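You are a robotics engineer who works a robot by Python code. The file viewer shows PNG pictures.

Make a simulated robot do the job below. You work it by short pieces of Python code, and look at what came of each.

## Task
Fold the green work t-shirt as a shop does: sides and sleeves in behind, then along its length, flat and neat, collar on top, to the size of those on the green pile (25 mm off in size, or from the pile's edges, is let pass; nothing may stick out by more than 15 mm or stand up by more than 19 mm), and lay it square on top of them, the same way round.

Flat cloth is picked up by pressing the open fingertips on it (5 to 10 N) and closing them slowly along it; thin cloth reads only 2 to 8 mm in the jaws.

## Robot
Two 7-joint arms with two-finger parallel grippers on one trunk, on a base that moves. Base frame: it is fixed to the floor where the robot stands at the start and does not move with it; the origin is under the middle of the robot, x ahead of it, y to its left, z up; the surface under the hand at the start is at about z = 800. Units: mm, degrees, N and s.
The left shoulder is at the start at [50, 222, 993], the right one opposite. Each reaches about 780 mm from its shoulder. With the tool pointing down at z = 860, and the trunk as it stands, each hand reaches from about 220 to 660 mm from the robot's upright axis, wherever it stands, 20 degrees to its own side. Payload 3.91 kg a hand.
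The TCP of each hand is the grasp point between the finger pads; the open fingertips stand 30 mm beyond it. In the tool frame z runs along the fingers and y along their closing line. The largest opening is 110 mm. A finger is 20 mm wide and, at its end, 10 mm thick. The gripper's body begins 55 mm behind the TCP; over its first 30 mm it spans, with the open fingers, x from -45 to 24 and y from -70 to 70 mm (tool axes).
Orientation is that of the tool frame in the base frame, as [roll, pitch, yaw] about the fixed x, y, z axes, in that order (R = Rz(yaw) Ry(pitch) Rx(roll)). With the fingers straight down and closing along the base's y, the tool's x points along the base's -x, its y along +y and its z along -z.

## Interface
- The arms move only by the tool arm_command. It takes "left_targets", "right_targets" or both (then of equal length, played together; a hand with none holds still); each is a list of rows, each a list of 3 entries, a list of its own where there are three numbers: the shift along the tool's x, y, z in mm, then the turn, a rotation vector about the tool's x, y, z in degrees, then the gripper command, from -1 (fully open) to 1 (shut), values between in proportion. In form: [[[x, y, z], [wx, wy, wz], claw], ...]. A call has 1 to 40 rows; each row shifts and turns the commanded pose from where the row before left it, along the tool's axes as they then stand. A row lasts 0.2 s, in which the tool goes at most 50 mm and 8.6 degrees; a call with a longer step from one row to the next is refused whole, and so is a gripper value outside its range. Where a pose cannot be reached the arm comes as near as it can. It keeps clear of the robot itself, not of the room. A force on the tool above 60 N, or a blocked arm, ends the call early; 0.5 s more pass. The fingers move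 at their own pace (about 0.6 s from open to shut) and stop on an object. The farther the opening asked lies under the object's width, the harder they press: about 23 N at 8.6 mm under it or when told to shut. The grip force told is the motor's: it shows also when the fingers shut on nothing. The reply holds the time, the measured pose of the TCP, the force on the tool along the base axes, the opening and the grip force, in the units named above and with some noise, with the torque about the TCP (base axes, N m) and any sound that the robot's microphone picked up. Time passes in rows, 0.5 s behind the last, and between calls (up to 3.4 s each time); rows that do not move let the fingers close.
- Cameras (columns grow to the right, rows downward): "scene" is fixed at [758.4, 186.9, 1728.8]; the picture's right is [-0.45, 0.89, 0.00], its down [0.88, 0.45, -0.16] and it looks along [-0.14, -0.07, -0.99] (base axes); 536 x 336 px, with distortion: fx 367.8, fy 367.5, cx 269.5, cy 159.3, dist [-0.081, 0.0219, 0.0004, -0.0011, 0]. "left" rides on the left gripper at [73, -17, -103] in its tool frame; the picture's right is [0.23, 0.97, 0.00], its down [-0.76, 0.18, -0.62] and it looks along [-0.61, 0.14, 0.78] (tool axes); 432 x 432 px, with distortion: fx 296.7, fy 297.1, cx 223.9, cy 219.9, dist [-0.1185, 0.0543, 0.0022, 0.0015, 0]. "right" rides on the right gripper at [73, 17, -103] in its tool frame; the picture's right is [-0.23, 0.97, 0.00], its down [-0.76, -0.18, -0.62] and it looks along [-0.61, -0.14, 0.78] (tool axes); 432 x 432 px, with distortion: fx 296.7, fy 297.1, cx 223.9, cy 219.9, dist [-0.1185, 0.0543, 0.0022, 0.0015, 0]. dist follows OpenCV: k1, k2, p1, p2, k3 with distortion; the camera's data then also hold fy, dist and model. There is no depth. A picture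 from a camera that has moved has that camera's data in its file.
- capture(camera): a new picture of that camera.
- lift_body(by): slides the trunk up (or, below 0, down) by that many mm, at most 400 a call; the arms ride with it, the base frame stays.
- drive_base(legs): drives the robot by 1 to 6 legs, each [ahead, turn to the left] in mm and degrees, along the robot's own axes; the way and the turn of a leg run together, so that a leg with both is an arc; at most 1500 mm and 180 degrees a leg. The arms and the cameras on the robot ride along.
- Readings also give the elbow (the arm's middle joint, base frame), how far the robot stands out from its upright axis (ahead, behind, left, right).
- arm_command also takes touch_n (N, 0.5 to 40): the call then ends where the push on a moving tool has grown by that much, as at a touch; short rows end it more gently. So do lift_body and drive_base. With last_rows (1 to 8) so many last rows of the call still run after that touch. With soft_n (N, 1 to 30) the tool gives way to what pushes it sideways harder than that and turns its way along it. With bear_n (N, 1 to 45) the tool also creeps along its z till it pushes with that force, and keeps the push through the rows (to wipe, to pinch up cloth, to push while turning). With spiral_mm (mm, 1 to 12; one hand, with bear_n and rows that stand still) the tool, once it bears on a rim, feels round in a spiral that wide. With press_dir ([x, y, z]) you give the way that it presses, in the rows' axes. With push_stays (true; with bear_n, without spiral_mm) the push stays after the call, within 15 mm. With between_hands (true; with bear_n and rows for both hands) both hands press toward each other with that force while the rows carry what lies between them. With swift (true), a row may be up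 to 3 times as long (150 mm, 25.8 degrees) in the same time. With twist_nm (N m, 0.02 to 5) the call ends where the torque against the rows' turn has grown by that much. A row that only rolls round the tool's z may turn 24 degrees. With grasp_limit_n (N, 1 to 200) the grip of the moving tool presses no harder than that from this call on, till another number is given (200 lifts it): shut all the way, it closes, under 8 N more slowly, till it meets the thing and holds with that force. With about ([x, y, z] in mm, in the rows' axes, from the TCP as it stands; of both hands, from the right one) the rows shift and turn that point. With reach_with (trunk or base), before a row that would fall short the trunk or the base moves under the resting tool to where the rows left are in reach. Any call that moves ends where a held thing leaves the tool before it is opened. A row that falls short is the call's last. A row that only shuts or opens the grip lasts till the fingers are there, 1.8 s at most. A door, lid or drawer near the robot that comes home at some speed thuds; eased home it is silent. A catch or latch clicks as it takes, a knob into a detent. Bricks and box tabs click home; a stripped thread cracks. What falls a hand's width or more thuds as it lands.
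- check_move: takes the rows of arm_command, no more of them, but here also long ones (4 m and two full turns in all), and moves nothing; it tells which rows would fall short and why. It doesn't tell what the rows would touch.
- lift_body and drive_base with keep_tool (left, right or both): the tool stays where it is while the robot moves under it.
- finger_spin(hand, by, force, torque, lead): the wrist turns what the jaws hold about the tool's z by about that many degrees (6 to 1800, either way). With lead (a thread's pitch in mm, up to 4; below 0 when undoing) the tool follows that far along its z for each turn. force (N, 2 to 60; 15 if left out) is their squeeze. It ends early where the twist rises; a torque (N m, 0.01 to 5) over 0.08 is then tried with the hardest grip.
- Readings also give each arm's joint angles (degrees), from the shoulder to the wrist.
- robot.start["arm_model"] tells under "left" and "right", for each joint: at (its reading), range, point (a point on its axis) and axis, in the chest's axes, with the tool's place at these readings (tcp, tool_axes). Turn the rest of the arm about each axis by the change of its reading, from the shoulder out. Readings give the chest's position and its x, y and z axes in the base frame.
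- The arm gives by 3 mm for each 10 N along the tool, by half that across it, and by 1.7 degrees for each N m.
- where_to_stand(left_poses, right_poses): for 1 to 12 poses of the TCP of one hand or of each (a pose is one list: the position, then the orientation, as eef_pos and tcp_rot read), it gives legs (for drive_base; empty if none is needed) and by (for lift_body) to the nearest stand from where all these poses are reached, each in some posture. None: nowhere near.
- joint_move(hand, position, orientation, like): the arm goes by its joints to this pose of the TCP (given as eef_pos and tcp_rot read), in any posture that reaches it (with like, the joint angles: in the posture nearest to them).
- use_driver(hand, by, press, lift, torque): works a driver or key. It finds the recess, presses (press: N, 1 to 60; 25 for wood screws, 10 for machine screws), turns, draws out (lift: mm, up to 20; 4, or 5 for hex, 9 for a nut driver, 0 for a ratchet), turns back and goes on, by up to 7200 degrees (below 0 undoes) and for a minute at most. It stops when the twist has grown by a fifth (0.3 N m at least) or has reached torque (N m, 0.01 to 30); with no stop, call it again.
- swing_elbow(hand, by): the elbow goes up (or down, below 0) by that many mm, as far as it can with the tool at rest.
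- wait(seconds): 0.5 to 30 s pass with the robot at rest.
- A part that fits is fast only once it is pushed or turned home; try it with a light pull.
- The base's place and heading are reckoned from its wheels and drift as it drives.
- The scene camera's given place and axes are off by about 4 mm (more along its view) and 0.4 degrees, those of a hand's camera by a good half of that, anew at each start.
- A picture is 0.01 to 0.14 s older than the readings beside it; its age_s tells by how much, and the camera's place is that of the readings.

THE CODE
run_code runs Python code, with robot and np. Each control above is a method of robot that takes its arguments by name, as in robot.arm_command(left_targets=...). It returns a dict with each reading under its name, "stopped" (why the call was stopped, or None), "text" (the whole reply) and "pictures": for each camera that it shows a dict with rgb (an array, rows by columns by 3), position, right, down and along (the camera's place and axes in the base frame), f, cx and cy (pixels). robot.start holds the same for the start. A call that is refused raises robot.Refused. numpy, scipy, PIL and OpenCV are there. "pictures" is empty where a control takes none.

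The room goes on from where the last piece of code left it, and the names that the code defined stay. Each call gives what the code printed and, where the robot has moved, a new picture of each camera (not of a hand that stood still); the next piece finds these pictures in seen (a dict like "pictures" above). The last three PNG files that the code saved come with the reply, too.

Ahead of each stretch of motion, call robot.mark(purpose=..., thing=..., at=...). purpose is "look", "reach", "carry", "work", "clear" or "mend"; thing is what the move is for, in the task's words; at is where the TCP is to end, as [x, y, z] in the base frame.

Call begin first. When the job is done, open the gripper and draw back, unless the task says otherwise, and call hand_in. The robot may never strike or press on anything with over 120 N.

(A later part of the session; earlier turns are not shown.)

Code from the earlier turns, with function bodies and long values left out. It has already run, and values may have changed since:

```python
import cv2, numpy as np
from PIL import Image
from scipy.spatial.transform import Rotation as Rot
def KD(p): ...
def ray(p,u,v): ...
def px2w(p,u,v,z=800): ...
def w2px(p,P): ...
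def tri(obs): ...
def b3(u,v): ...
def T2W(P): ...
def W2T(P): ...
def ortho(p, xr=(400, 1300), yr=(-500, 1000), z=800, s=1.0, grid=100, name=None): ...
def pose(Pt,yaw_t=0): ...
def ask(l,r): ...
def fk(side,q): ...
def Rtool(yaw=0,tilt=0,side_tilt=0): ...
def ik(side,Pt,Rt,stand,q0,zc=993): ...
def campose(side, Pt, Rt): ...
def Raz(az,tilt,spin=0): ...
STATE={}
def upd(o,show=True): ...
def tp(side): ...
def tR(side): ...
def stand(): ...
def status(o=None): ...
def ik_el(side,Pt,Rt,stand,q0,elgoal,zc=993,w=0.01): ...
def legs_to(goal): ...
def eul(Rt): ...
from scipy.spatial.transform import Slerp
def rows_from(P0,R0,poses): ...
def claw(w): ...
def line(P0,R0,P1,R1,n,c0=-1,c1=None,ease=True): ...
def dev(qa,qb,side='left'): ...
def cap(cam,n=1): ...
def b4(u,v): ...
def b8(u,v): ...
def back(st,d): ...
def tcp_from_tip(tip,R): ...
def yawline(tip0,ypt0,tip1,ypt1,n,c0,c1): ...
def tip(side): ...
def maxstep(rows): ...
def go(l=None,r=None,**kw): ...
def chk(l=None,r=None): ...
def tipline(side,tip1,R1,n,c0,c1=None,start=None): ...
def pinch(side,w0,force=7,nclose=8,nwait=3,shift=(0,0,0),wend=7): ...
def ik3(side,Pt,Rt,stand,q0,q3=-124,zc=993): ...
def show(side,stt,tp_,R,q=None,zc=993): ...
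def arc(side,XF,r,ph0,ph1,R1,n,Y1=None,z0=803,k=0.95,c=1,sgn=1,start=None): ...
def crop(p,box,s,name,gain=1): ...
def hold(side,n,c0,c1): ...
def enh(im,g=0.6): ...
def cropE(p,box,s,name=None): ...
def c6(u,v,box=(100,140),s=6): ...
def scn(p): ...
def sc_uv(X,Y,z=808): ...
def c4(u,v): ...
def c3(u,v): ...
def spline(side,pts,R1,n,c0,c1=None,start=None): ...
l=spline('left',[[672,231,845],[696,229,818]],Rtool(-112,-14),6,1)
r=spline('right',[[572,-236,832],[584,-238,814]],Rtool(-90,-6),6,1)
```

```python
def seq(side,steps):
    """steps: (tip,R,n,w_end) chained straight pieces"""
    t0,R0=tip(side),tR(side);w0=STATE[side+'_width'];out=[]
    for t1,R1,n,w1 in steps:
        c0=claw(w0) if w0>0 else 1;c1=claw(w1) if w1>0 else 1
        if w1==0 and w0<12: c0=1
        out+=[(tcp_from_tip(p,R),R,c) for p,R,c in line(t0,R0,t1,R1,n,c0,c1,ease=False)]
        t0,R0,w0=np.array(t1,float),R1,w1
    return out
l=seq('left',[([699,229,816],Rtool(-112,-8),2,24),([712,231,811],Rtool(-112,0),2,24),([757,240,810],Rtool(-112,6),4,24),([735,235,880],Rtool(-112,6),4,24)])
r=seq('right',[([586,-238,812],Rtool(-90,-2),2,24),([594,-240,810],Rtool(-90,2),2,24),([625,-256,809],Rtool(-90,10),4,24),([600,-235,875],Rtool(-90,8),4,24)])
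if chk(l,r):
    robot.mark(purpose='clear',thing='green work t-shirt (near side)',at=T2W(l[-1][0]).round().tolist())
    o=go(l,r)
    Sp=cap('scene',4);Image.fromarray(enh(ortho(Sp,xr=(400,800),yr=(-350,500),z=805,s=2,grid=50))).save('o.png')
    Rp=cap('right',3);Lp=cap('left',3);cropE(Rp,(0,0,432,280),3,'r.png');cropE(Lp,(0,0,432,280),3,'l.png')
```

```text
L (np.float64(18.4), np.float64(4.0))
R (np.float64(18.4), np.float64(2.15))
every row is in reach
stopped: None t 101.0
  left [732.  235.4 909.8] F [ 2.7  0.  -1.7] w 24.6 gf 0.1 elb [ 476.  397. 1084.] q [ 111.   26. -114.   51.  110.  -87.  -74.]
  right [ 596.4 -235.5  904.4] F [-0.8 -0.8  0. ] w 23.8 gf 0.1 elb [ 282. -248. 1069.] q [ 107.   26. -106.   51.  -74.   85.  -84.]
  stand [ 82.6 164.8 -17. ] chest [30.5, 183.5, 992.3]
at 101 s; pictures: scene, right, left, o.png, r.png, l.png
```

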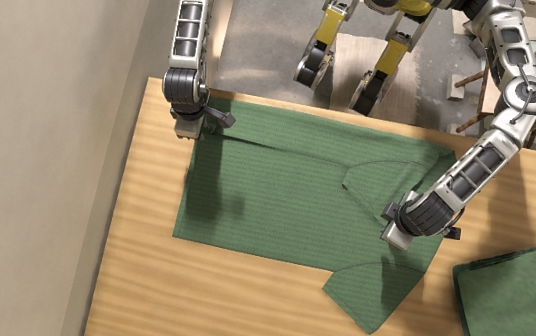

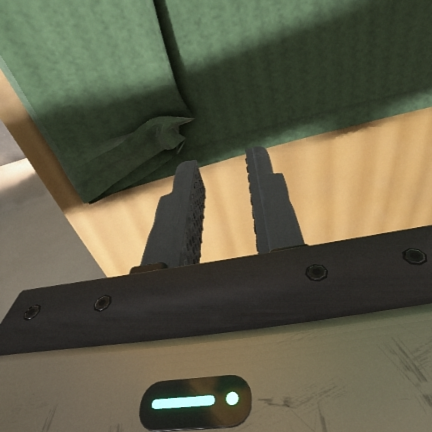

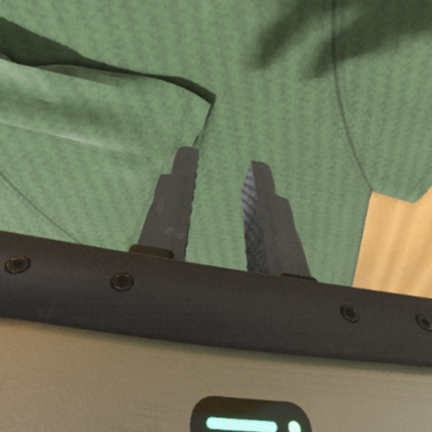

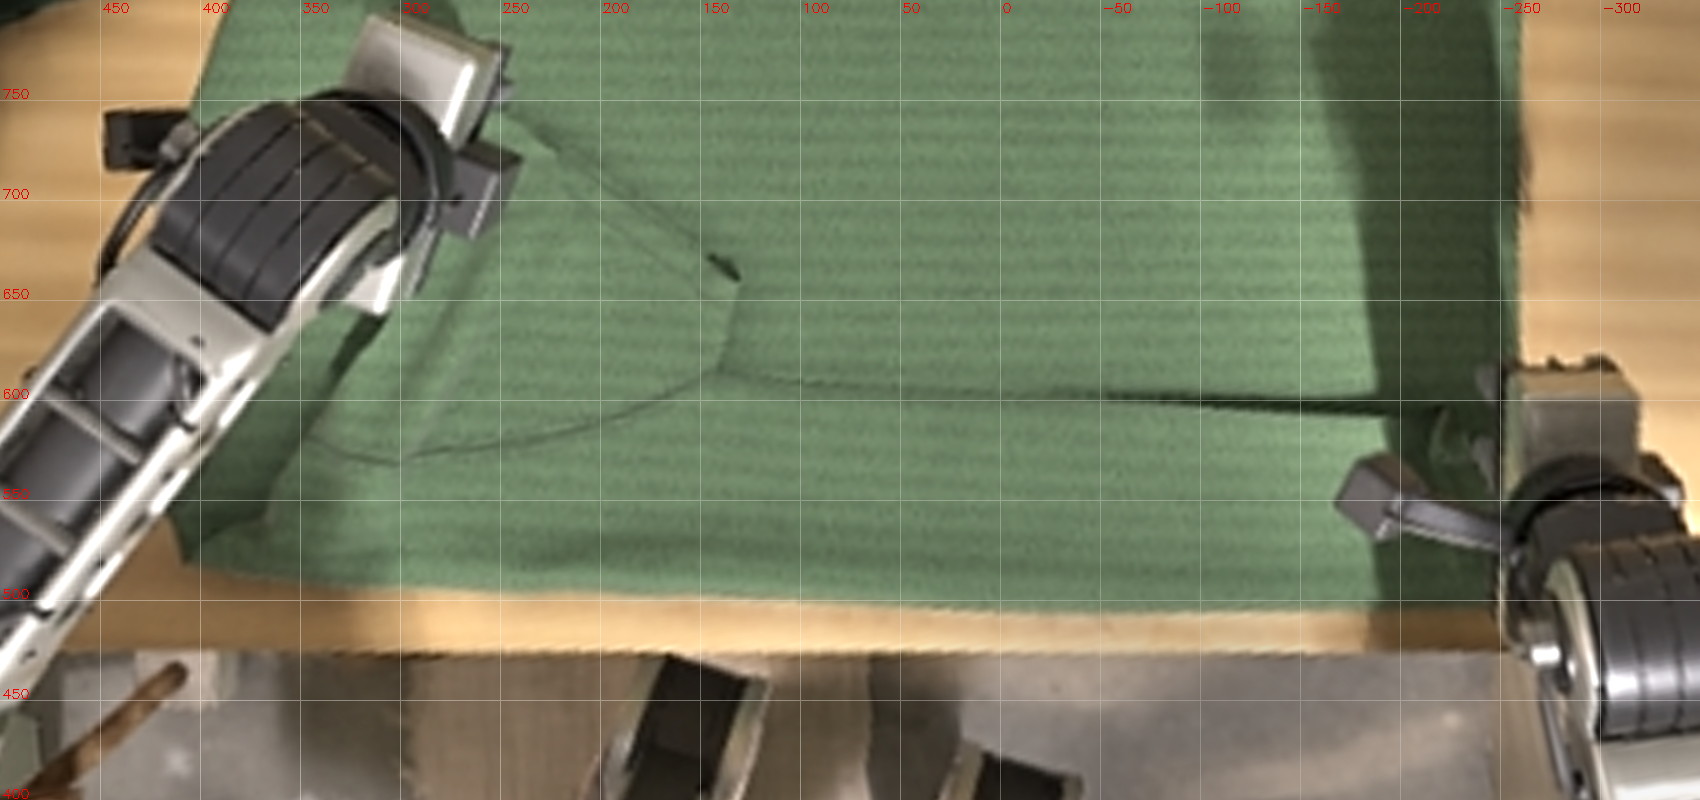

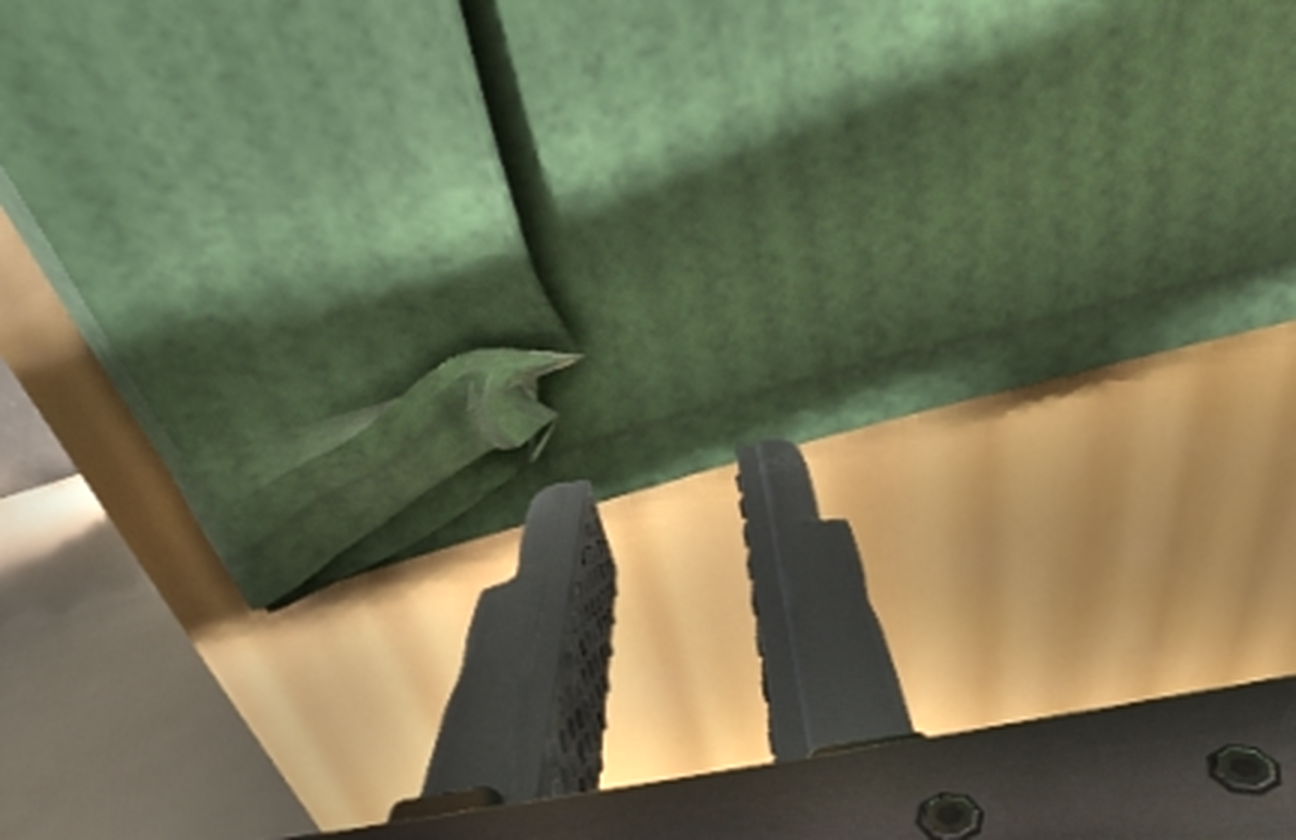

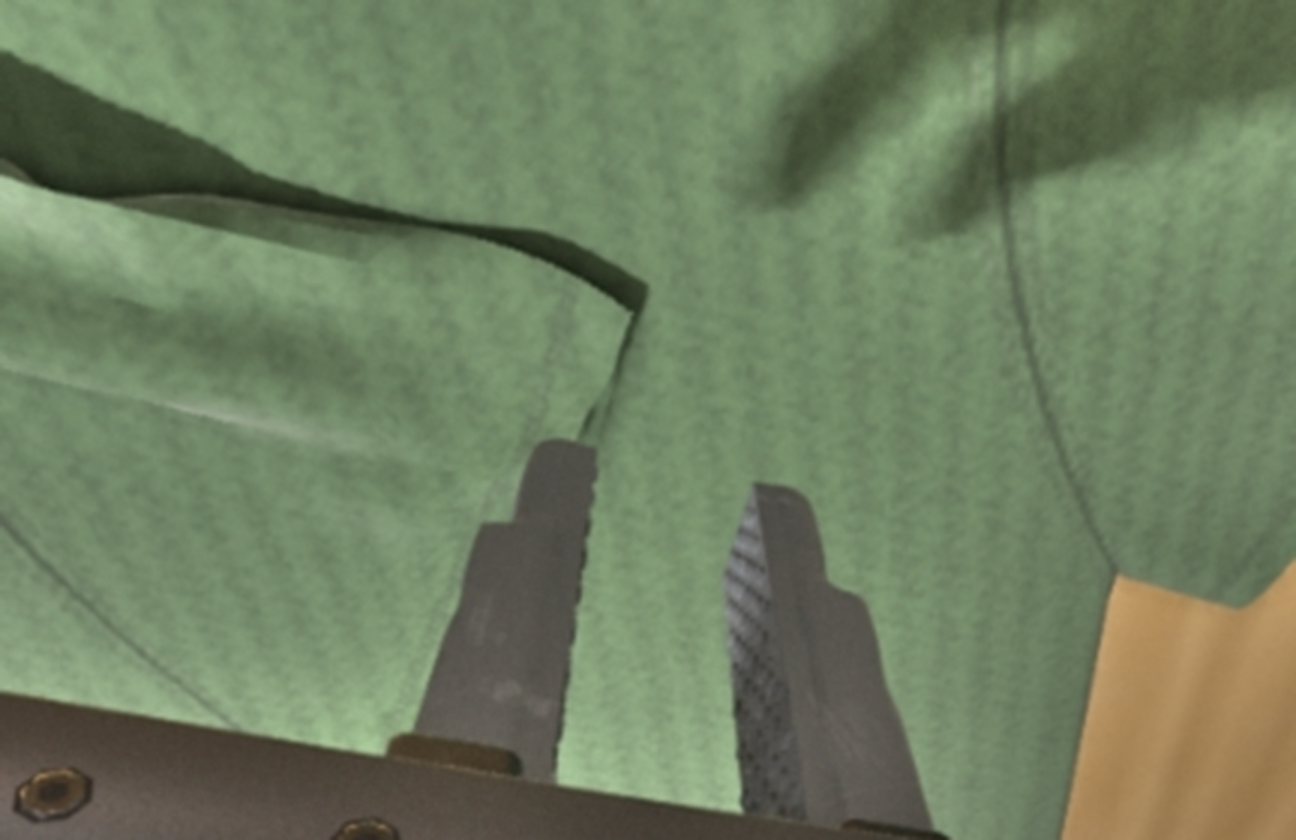

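```python
Rp=cap('right',8);Sp=cap('scene',8);So=scn(Sp)
cropE(Rp,(70,90,220,220),9,'r.png')
a=enh(ortho(Sp,xr=(480,660),yr=(-290,-140),z=808,s=5,grid=0));b=enh(ortho(Sp,xr=(480,660),yr=(250,450),z=808,s=5,grid=0))
Image.fromarray(np.hstack([b,a])).save('o.png')
for nm,uv in {'spike':(582,356),'top':(490,350),'knot':(505,445),'corner':(555,418),'hemend':(535,455),'foldc':(262,608),'ridge':(380,400),'edge':(540,290),'hem':(750,455)}.items():
    print(nm,[W2T(px2w(Rp,*c3(*uv),z))[:2].round().tolist() for z in (803,810,820,830)])
```

```text
spike [[590.0, -226.0], [591.0, -224.0], [591.0, -221.0], [591.0, -217.0]]
top [[571.0, -219.0], [572.0, -217.0], [573.0, -214.0], [574.0, -211.0]]
knot [[566.0, -242.0], [568.0, -239.0], [569.0, -235.0], [571.0, -231.0]]
corner [[580.0, -238.0], [581.0, -236.0], [582.0, -232.0], [582.0, -228.0]]
hemend [[573.0, -246.0], [573.0, -243.0], [575.0, -239.0], [576.0, -235.0]]
foldc [[490.0, -265.0], [494.0, -262.0], [499.0, -257.0], [505.0, -252.0]]
ridge [[542.0, -222.0], [544.0, -220.0], [547.0, -217.0], [550.0, -215.0]]
edge [[586.0, -209.0], [586.0, -207.0], [587.0, -205.0], [587.0, -203.0]]
hem [[624.0, -262.0], [623.0, -258.0], [622.0, -253.0], [621.0, -249.0]]
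at 101 s; pictures: r.png, o.png
```

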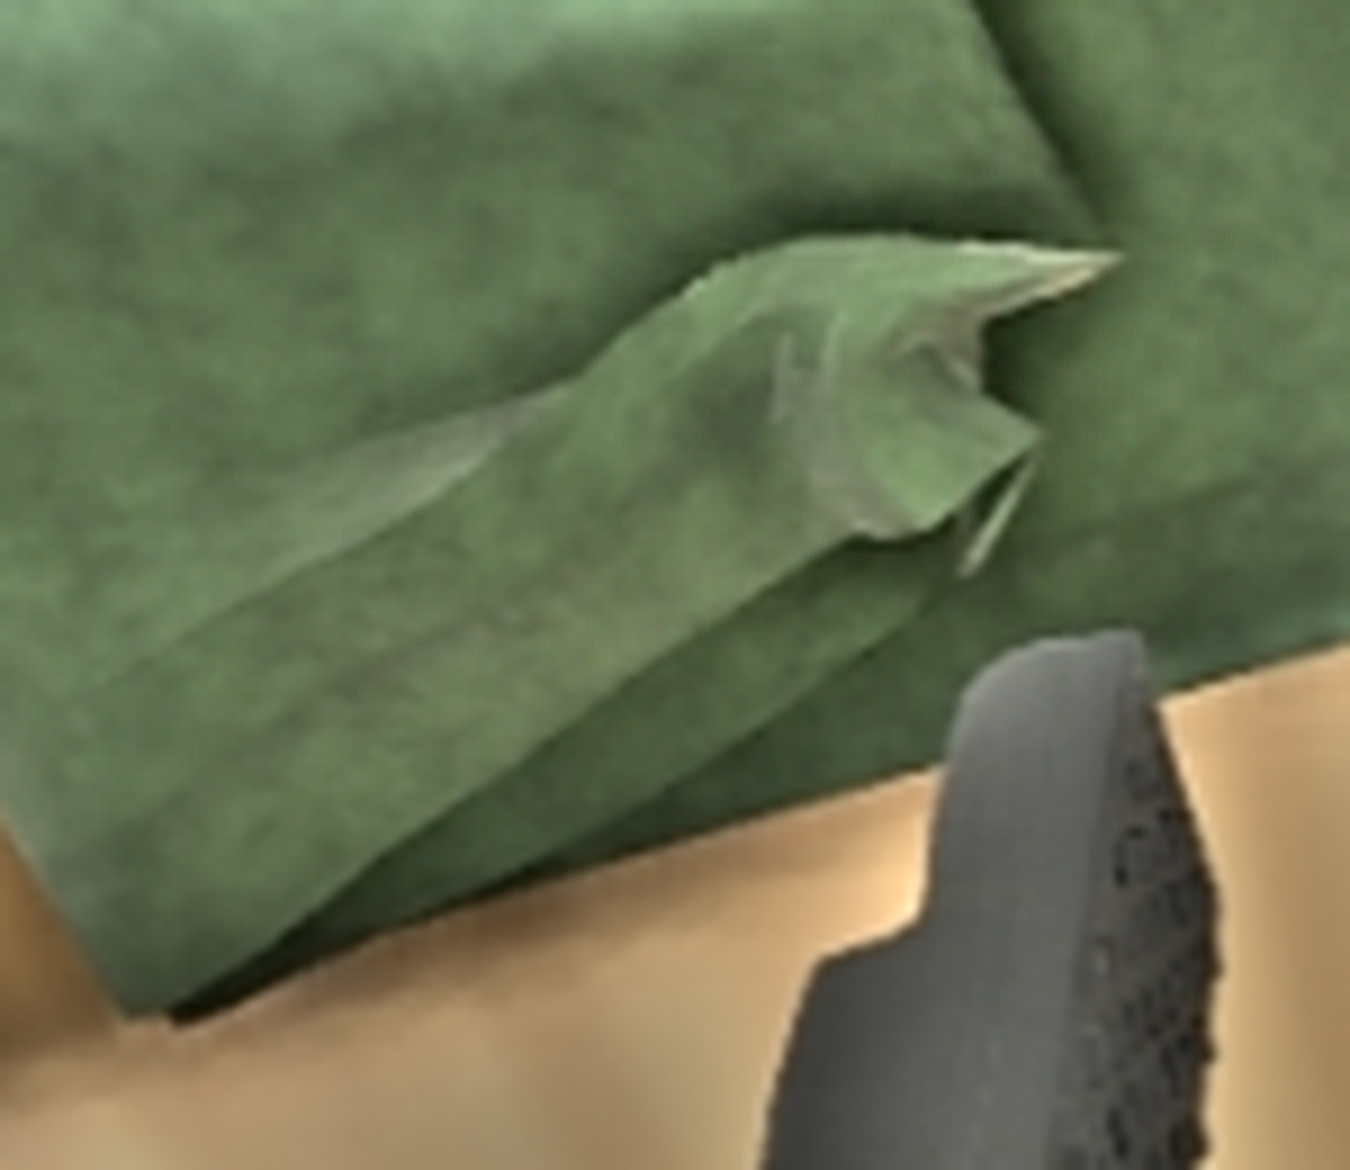

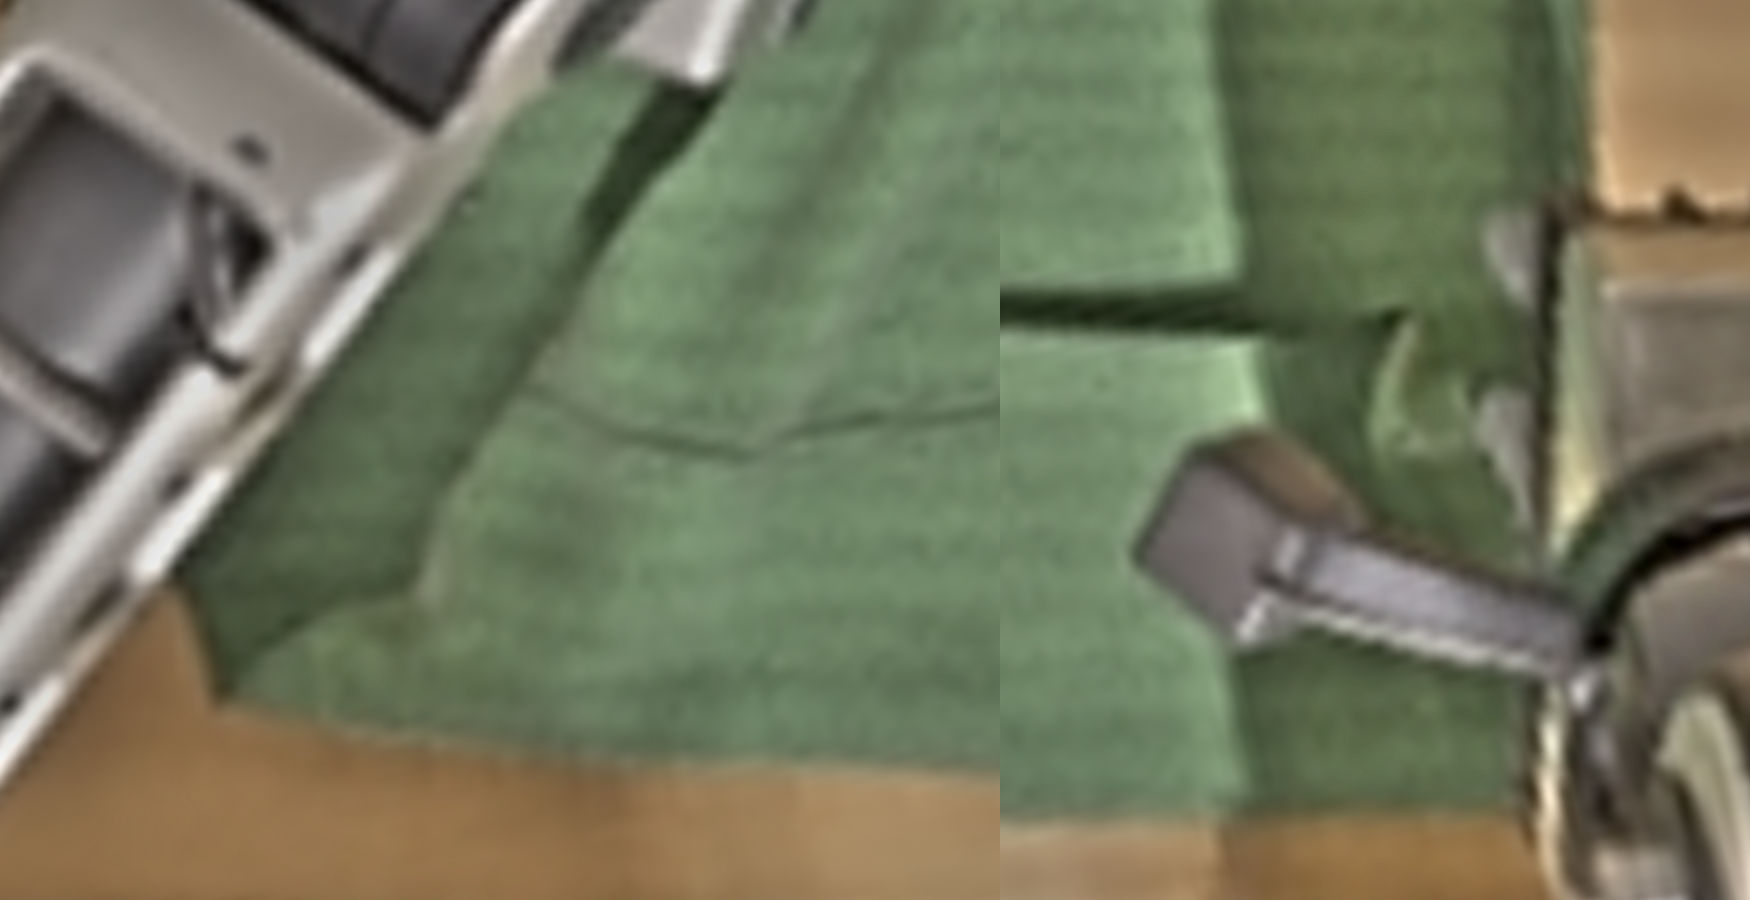

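```python
def chain(side,items,q=None):
    q=STATE[side+'_joint angles'] if q is None else q
    prev=None
    for stt,zc,P,R in items:
        if prev is not None:
            sl=Slerp([0,1],Rot.from_matrix([prev[3],R]))
            for t in (.25,.5,.75):
                Rm=sl(t).as_matrix();q,e,el=ik3(side,tcp_from_tip(np.array(prev[2])*(1-t)+np.array(P)*t,Rm),Rm,np.array(prev[0])*(1-t)+np.array(stt)*t,q,q3=-112,zc=prev[1]*(1-t)+zc*t)
        q,e,el=ik3(side,tcp_from_tip(P,R),R,stt,q,q3=-112,zc=zc);prev=(stt,zc,P,R)
        print(' ',side[0],np.round(stt),zc,P,q.round(),round(e,1),el.round())
st=stand()
for zc in (993,1100):
  for d0 in (0,-90):
    print('zc',zc,'d0',d0)
    s0=back(st,d0);s1=back(st,90);s2=back(st,260)
    for side,Y in(('left',372),('right',-228)):
        chain(side,[(st,zc,[545,Y,806],Rtool(-90,0)),(s0,zc,[455,Y,803],Rtool(-90,75)),(s0,zc,[425,Y,1070],Rtool(-90,10)),(s1,zc,[425,Y,1070],Rtool(-90,10)),(s1,zc,[600,Y,965],Rtool(-90,-15)),(s2,zc,[600,Y,965],Rtool(-90,-15)),(s2,zc,[745,Y,825],Rtool(-90,-40))])
```

```text
zc 993 d0 0
  l [ 83. 165. -17.] 993 [545, 372, 806] [ 115.   73. -112.  114.   97.  -89.  -33.] 0.0 [ 370.  602. 1030.]
  l [ 83. 165. -17.] 993 [455, 372, 803] [-48.  59. -23. 141. -80. -73.  18.] 69.6 [166. 634. 873.]
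  l [ 83. 165. -17.] 993 [425, 372, 1070] [ 24. 144.  12. 114. -33.  91. 130.] 0.0 [ 169.  550. 1224.]
  l [169. 138. -17.] 993 [425, 372, 1070] [ 44. 144.   7. 123. -27. 100. 131.] 0.0 [ 184.  547. 1180.]
  l [169. 138. -17.] 993 [600, 372, 965] [-11. 144.   5.  96. -31.  91. 115.] 0.0 [ 395.  483. 1227.]
  l [331.  89. -17.] 993 [600, 372, 965] [ 31. 144. -17. 128. -33.  95. 117.] 0.0 [ 395.  490. 1206.]
  l [331.  89. -17.] 993 [745, 372, 825] [-40. 144.  -4.  88. -25.  90.  98.] 0.0 [ 657.  406. 1165.]
  r [ 83. 165. -17.] 993 [545, -228, 806] [ 106.   33. -112.   68.  -73.   83.  -76.] 0.0 [ 262. -278. 1055.]
  r [ 83. 165. -17.] 993 [455, -228, 803] [ 124.   96. -144.  132. -161.   18.  -28.] 40.6 [ -29. -344.  968.]
  r [ 83. 165. -17.] 993 [425, -228, 1070] [ 144.   47. -112.   83.  -60.  103.  -72.] 0.0 [ 135. -297. 1164.]
  r [169. 138. -17.] 993 [425, -228, 1070] [ 155.   57. -112.  102.  -54.  107.  -62.] 0.0 [ 160. -342. 1149.]
  r [169. 138. -17.] 993 [600, -228, 965] [ 121.   18. -121.   45.  -54.  112.  -85.] 0.0 [ 372. -234. 1131.]
  r [331.  89. -17.] 993 [600, -228, 965] [ 134.   46. -112.  102.  -50.  107.  -53.] 0.0 [ 412. -377. 1142.]
  r [331.  89. -17.] 993 [745, -228, 825] [ 106.    3. -144.   38.  -35.  112.  -87.] 11.2 [ 591. -227. 1058.]
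zc 993 d0 -90
  l [ 83. 165. -17.] 993 [545, 372, 806] [ 115.   73. -112.  114.   97.  -89.  -33.] 0.0 [ 370.  602. 1030.]
  l [ -4. 191. -17.] 993 [455, 372, 803] [ -2.  67. -43. 141. -41. -80.   5.] 38.9 [197. 643. 863.]
  l [ -4. 191. -17.] 993 [425, 372, 1070] [ 154.   57. -112.  101.  121. -111.  -30.] 0.0 [ 260.  593. 1150.]
  l [169. 138. -17.] 993 [425, 372, 1070] [ 167.   71.  -98.  129.  144. -112.   -4.] 58.1 [ 389.  591. 1104.]
  l [169. 138. -17.] 993 [600, 372, 965] [ 147.   63. -128.   96.  126. -112.  -42.] 0.0 [ 445.  556. 1112.]
  l [331.  89. -17.] 993 [600, 372, 965] [ 167.   79. -132.  131.  137. -112.  -16.] 69.9 [ 557.  555. 1060.]
  l [331.  89. -17.] 993 [745, 372, 825] [ 120.   67. -131.   88.  124. -112.  -56.] 0.0 [ 637.  507. 1048.]
  r [ 83. 165. -17.] 993 [545, -228, 806] [ 106.   33. -112.   68.  -73.   83.  -76.] 0.0 [ 262. -278. 1055.]
  r [ -4. 191. -17.] 993 [455, -228, 803] [  16.   61.  -27.  114. -161.   26.  -46.] 0.0 [ -38. -297.  850.]
  r [ -4. 191. -17.] 993 [425, -228, 1070] [ 133.   32. -112.   55.  -63.  103.  -86.] 0.0 [ 124. -230. 1167.]
  r [169. 138. -17.] 993 [425, -228, 1070] [ 155.   57. -112.  102.  -54.  107.  -62.] 0.0 [ 160. -342. 1149.]
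  r [169. 138. -17.] 993 [600, -228, 965] [ 121.   18. -121.   45.  -54.  112.  -85.] 0.0 [ 372. -234. 1131.]
  r [331.  89. -17.] 993 [600, -228, 965] [ 134.   46. -112.  102.  -50.  107.  -53.] 0.0 [ 412. -377. 1142.]
  r [331.  89. -17.] 993 [745, -228, 825] [ 106.    3. -144.   38.  -35.  112.  -87.] 11.2 [ 591. -227. 1058.]
zc 1100 d0 0
  l [ 83. 165. -17.] 1100 [545, 372, 806] [  96.   72. -112.  113.   86.  -75.  -32.] 0.0 [ 381.  596. 1104.]
  l [ 83. 165. -17.] 1100 [455, 372, 803] [  30.   71. -112.  139.  -58. -101.   29.] 0.0 [324. 612. 998.]
  l [ 83. 165. -17.] 1100 [425, 372, 1070] [ 25. 144.   1. 134. 140. -71. -46.] 0.0 [ 167.  554. 1327.]
  l [169. 138. -17.] 1100 [425, 372, 1070] [ 49. 144.  -7. 141. 147. -85. -50.] 13.7 [ 174.  554. 1273.]
  l [169. 138. -17.] 1100 [600, 372, 965] [-20. 144.  -1. 106. 147. -71. -66.] 0.0 [ 428.  475. 1320.]
  l [331.  89. -17.] 1100 [600, 372, 965] [ 20. 144. -30. 139. 136. -70. -64.] 0.0 [ 435.  481. 1326.]
  l [331.  89. -17.] 1100 [745, 372, 825] [-57. 144.  -1.  84. 157. -77. -84.] 0.0 [ 699.  392. 1212.]
  r [ 83. 165. -17.] 1100 [545, -228, 806] [  93.   33. -112.   66.  -79.   73.  -76.] 0.0 [ 272. -277. 1108.]
  r [ 83. 165. -17.] 1100 [455, -228, 803] [ -19.   43.   -5.  117. -161.   14.  -71.] 0.0 [ -45. -238.  886.]
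  r [ 83. 165. -17.] 1100 [425, -228, 1070] [ 134.   56. -112.  100.  -68.   92.  -66.] 0.0 [ 124. -329. 1221.]
  r [169. 138. -17.] 1100 [425, -228, 1070] [ 144.   68. -112.  119.  -65.   97.  -57.] 0.0 [ 151. -370. 1200.]
  r [169. 138. -17.] 1100 [600, -228, 965] [ 109.   25. -112.   59.  -65.  102.  -77.] 0.0 [ 372. -272. 1182.]
  r [331.  89. -17.] 1100 [600, -228, 965] [ 120.   50. -112.  111.  -62.   96.  -50.] 0.0 [ 424. -398. 1197.]
  r [331.  89. -17.] 1100 [745, -228, 825] [  86.   -3. -144.   17.  -41.  112.  -94.] 3.2 [ 604. -198. 1066.]
zc 1100 d0 -90
  l [ 83. 165. -17.] 1100 [545, 372, 806] [  96.   72. -112.  113.   86.  -75.  -32.] 0.0 [ 381.  596. 1104.]
  l [ -4. 191. -17.] 1100 [455, 372, 803] [  49.   67. -112.  132.  -40.  -92.   29.] 0.0 [ 277.  618. 1008.]
  l [ -4. 191. -17.] 1100 [425, 372, 1070] [ 143.   68. -112.  118.  111. -101.  -24.] 0.0 [ 268.  621. 1201.]
  l [169. 138. -17.] 1100 [425, 372, 1070] [ 167.   81. -109.  141.  137. -112.   -5.] 30.5 [ 387.  608. 1164.]
  l [169. 138. -17.] 1100 [600, 372, 965] [ 121.   73. -112.  106.  112. -105.  -39.] 0.0 [ 454.  575. 1148.]
  l [331.  89. -17.] 1100 [600, 372, 965] [  91.  105.  -70.  139.  118. -112.  -33.] 0.0 [ 474.  583. 1106.]
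  l [331.  89. -17.] 1100 [745, 372, 825] [  91.   67. -112.   84.  114. -103.  -58.] 0.0 [ 650.  502. 1095.]
  r [ 83. 165. -17.] 1100 [545, -228, 806] [  93.   33. -112.   66.  -79.   73.  -76.] 0.0 [ 272. -277. 1108.]
  r [ -4. 191. -17.] 1100 [455, -228, 803] [   5.   45.  -22.  101. -161.   14.  -65.] 0.0 [ -44. -244.  887.]
  r [ -4. 191. -17.] 1100 [425, -228, 1070] [ 126.   43. -112.   75.  -68.   90.  -77.] 0.0 [ 107. -272. 1229.]
  r [169. 138. -17.] 1100 [425, -228, 1070] [ 144.   68. -112.  119.  -65.   97.  -57.] 0.0 [ 151. -370. 1200.]
  r [169. 138. -17.] 1100 [600, -228, 965] [ 109.   25. -112.   59.  -65.  102.  -77.] 0.0 [ 372. -272. 1182.]
  r [331.  89. -17.] 1100 [600, -228, 965] [ 120.   50. -112.  111.  -62.   96.  -50.] 0.0 [ 424. -398. 1197.]
  r [331.  89. -17.] 1100 [745, -228, 825] [  86.   -3. -144.   17.  -41.  112.  -94.] 3.2 [ 604. -198. 1066.]
at 101 s; pictures: none, as the robot has not moved
```

```python
Rv=Rtool(-90,0)
r=seq('right',[([582,-180,830],Rv,4,6),([580,-186,809],Rv,2,6),([581,-282,808],Rv,8,6),([565,-262,850],Rv,3,6),([548,-205,858],Rv,3,6)])
l=tipline('left',[560,310,865],Rtool(-90,0),20,claw(24),claw(6))
if chk(l,r):
    robot.mark(purpose='work',thing='green work t-shirt (smooth the hem corner)',at=T2W(r[13][0]).round().tolist())
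    o=go(l,r)
    Sp=cap('scene',4);Image.fromarray(enh(ortho(Sp,xr=(400,800),yr=(-350,500),z=805,s=2,grid=50))).save('o.png')
    Rp=cap('right',3);Lp=cap('left',3);cropE(Rp,(0,0,432,280),3,'r.png');cropE(Lp,(0,0,432,280),3,'l.png')
```

```text
L (np.float64(11.7), np.float64(1.41))
R (np.float64(20.0), np.float64(2.05))
every row is in reach
stopped: None t 105.5
  left [559.7 310.  894.6] F [ 1.4 -0.2  0.1] w 5.9 gf 0.0 elb [ 403.  552. 1092.] q [ 128.   57. -120.  107.  110.  -87.  -29.]
  right [ 547.5 -204.9  888.3] F [1.5 0.7 0.6] w 5.9 gf 0.1 elb [ 266. -263. 1072.] q [ 109.   31. -107.   66.  -72.   90.  -75.]
  stand [ 82.6 164.8 -17. ] chest [30.5, 183.6, 992.8]
at 106 s; pictures: scene, right, left, o.png, r.png, l.png
```

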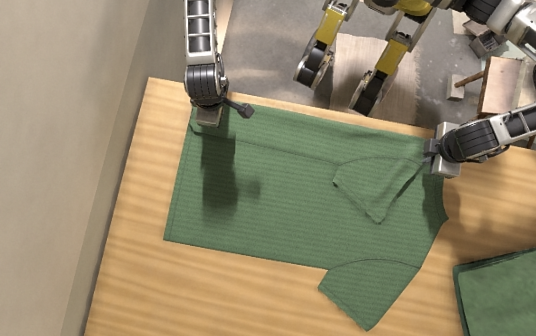

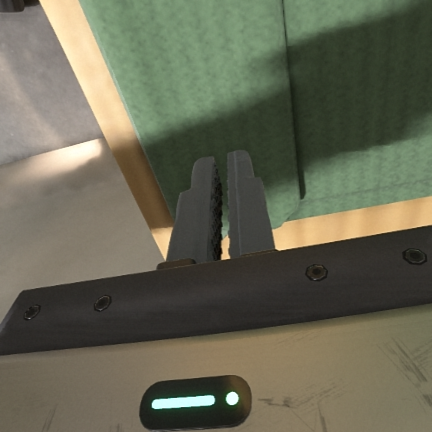

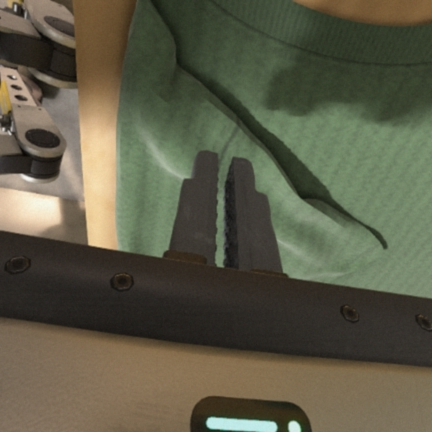

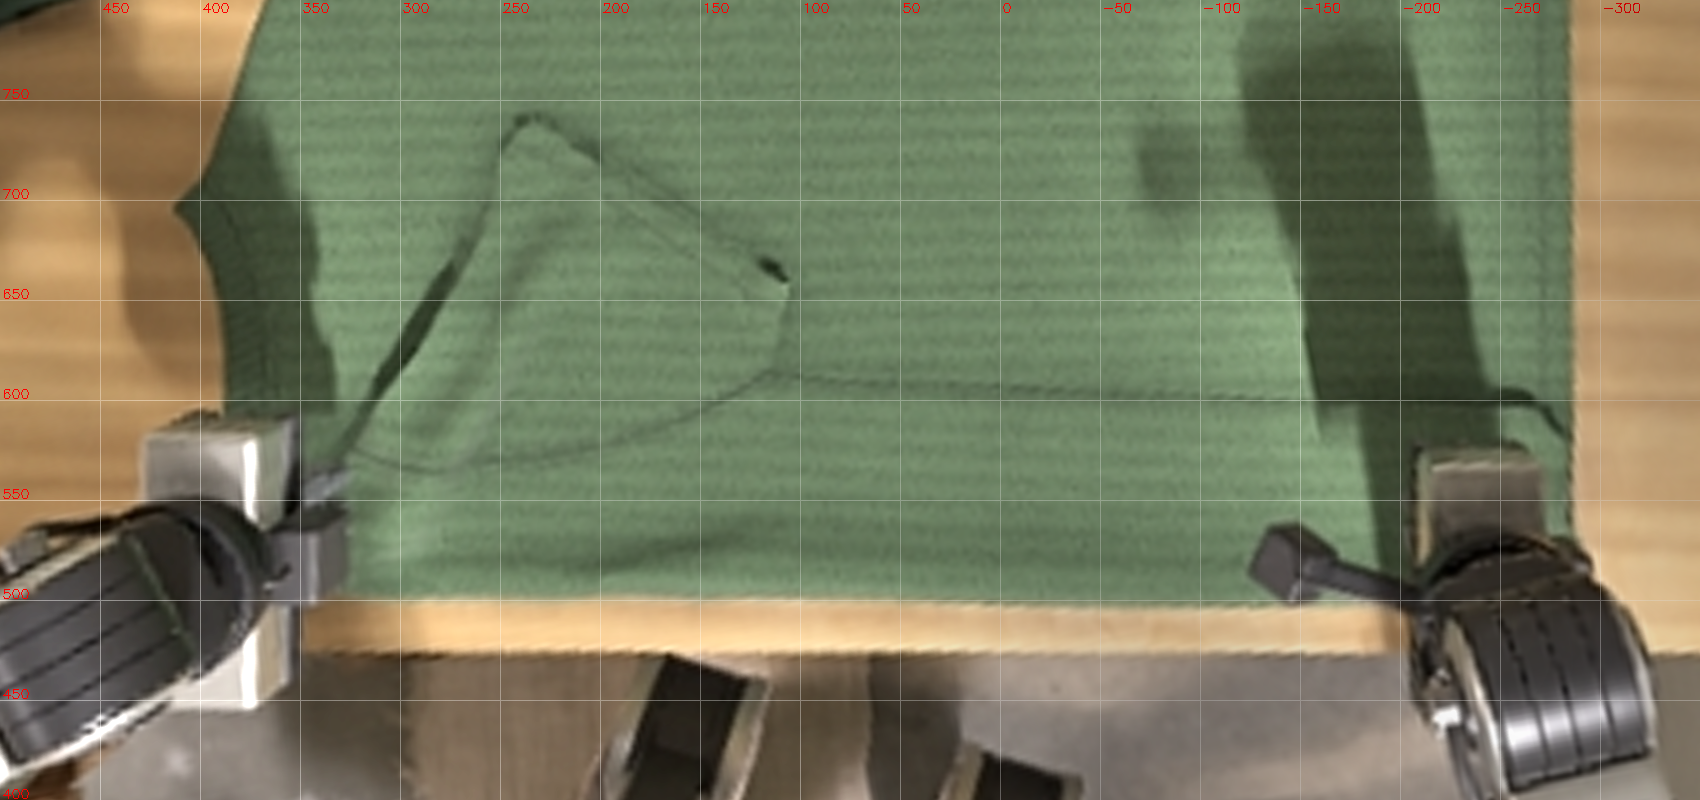

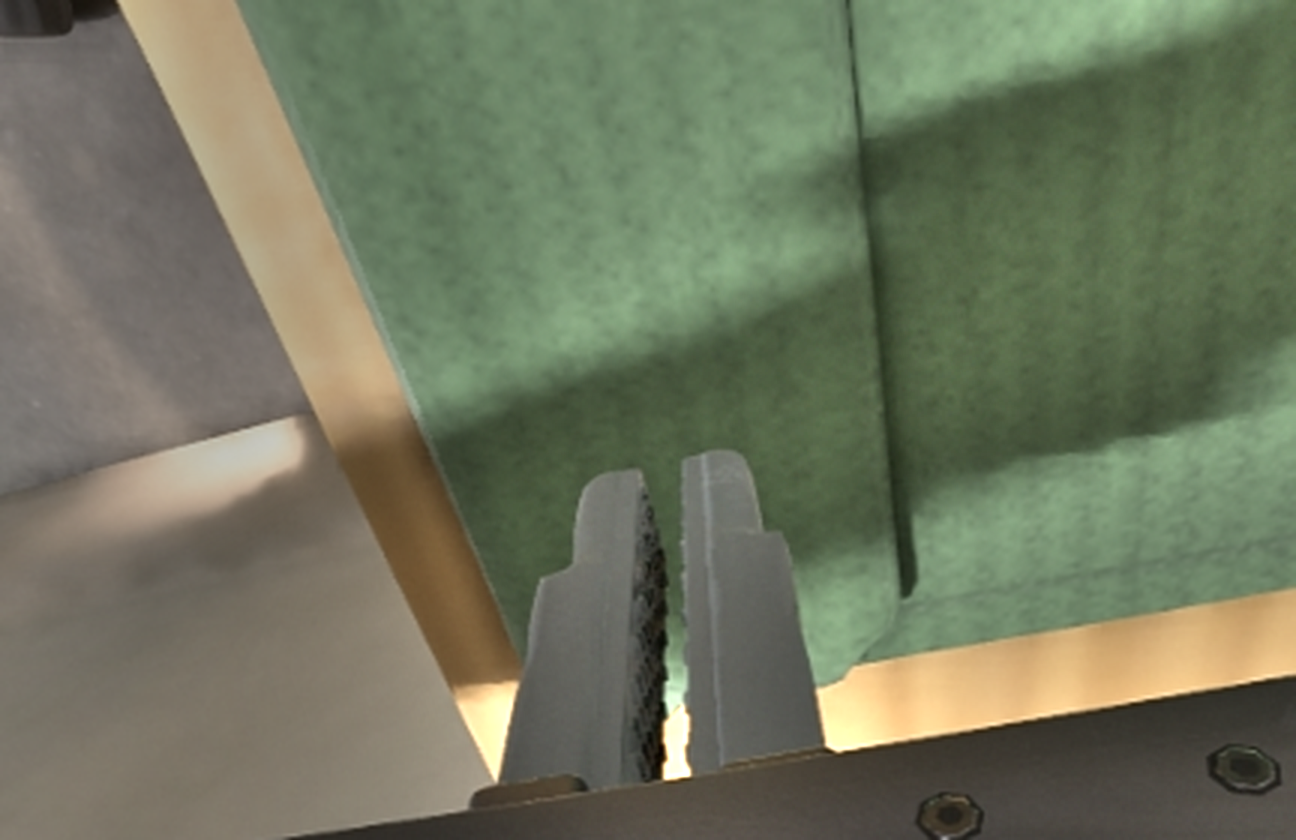

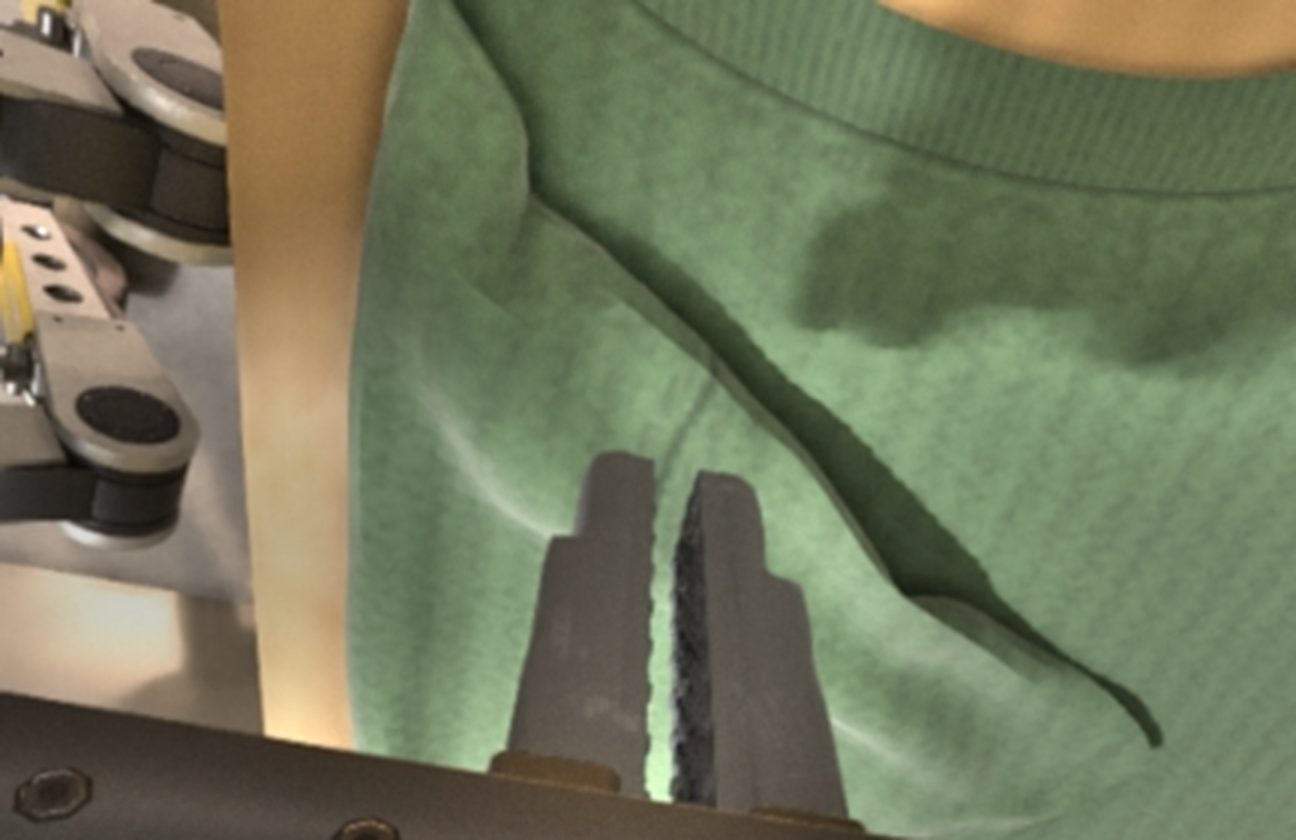

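```python
Rv=Rtool(-90,0)
l=tipline('left',[560,305,814],Rv,5,claw(6));r=tipline('right',[550,-212,810],Rv,5,claw(6))
robot.mark(purpose='work',thing='green work t-shirt (slide its folded edge over the rim)',at=T2W([504,305,836]).round().tolist())
go(l,r)
def bear_rows(side,shift,n,c,nwait=3,nend=0):
    s=tR(side).T@np.array(shift,float)/n
    return [[[0,0,0],[0,0,0],c]]*nwait+[[s.round(3).tolist(),[0,0,0],c]]*n+[[[0,0,0],[0,0,0],c]]*nend
o=upd(robot.arm_command(left_targets=bear_rows('left',[-28,0,0],4,claw(6)),right_targets=bear_rows('right',[-28,0,0],4,claw(6)),bear_n=4))
print(tip('left'),tip('right'))
Sp=cap('scene',4);Image.fromarray(enh(ortho(Sp,xr=(400,1020),yr=(-350,500),z=805,s=1.8,grid=50))).save('o.png')
```

```text
stopped: None t 106.9
  left [560.6 305.2 844.2] F [2.9 1.  1.1] w 5.9 gf 0.1 elb [ 412.  549. 1081.] q [ 123.   56. -124.  108.  105.  -80.  -27.]
  right [ 550.3 -212.1  839.7] F [-0.9 -0.6 -0.1] w 5.9 gf 0.0 elb [ 268. -268. 1050.] q [ 104.   32. -108.   66.  -75.   85.  -75.]
  stand [ 82.6 164.8 -17. ] chest [30.4, 183.5, 992.8]
stopped: None t 108.7
  left [532.2 304.9 837.4] F [ 2.9  1.3 -1. ] w 5.5 gf 0.0 elb [ 404.  559. 1076.] q [ 124.   59. -124.  116.  103.  -79.  -22.]
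  right [ 522.7 -212.5  835.1] F [ 2.4 -0.5  3. ] w 5.9 gf 0.1 elb [ 245. -289. 1051.] q [ 105.   38. -109.   76.  -76.   84.  -71.]
  stand [ 82.6 164.8 -17. ] chest [30.3, 183.6, 992.8]
[532.2044335  304.82267421 807.40018277] [ 522.78407017 -212.40617646  805.10022846]
at 109 s; pictures: scene, right, left, o.png
```

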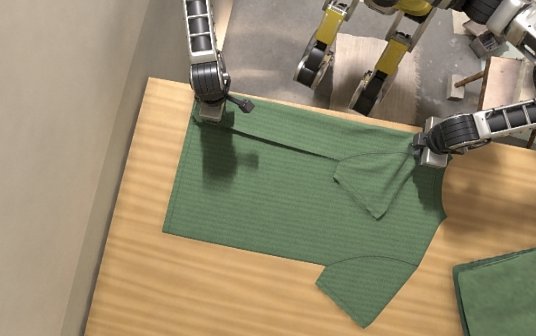

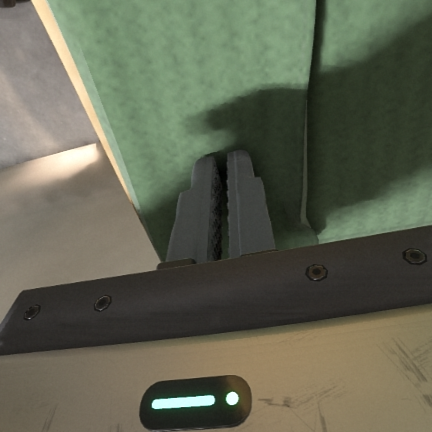

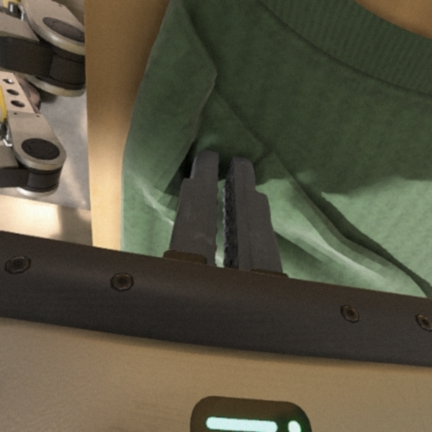

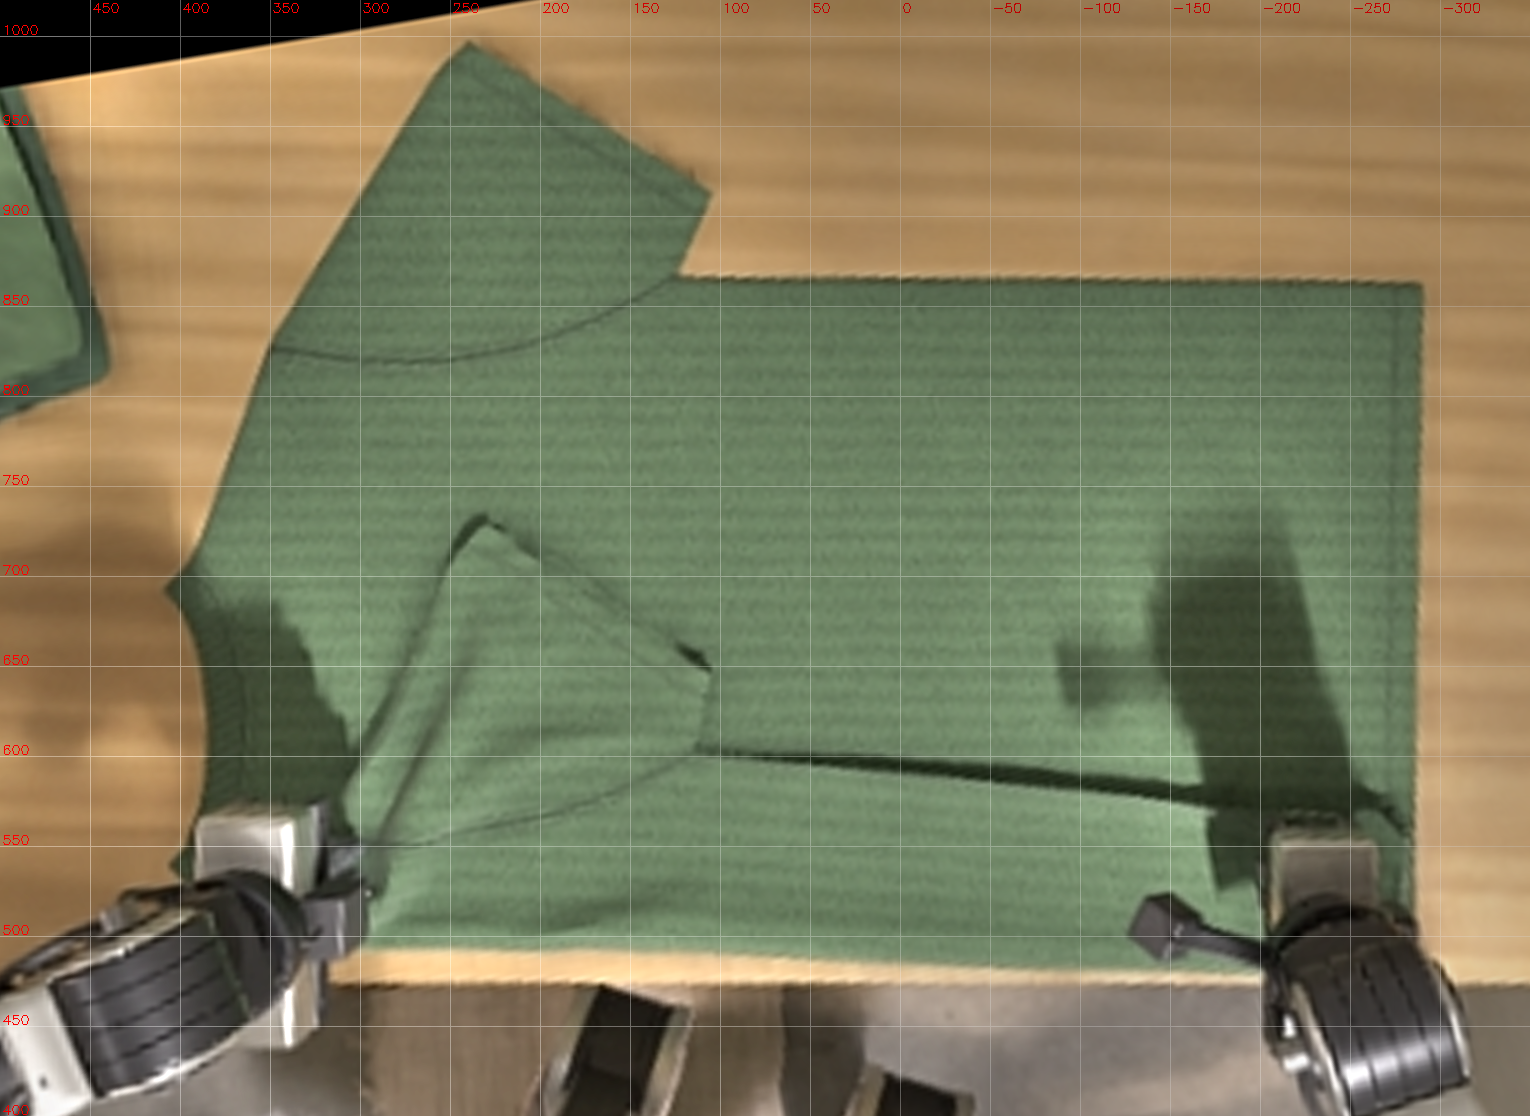

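```python
o=upd(robot.arm_command(left_targets=bear_rows('left',[-26,0,0],4,claw(6),nwait=5),right_targets=bear_rows('right',[-18,0,0],4,claw(6),nwait=5),bear_n=8))
print(tip('left'),tip('right'))
Sp=cap('scene',4);Image.fromarray(enh(ortho(Sp,xr=(400,1020),yr=(-350,500),z=805,s=1.8,grid=50))).save('o.png')
Lp=cap('left',3);cropE(Lp,(0,0,432,280),3,'l.png')
```

```text
stopped: None t 111.1
  left [507.2 304.4 834.3] F [ 5.2 -1.2  6.8] w 5.9 gf 0.1 elb [ 398.  567. 1072.] q [ 124.   61. -124.  122.  102.  -80.  -18.]
  right [ 505.8 -211.2  834.3] F [ 1.9 -1.   7.9] w 5.9 gf 0.0 elb [ 231. -299. 1052.] q [ 106.   41. -109.   82.  -77.   83.  -69.]
  stand [ 82.6 164.8 -17. ] chest [30.0, 183.6, 992.8]
[507.36968658 304.44616644 804.30077677] [ 506.02380168 -211.13540538  804.301188  ]
at 111 s; pictures: scene, right, left, o.png, l.png
```

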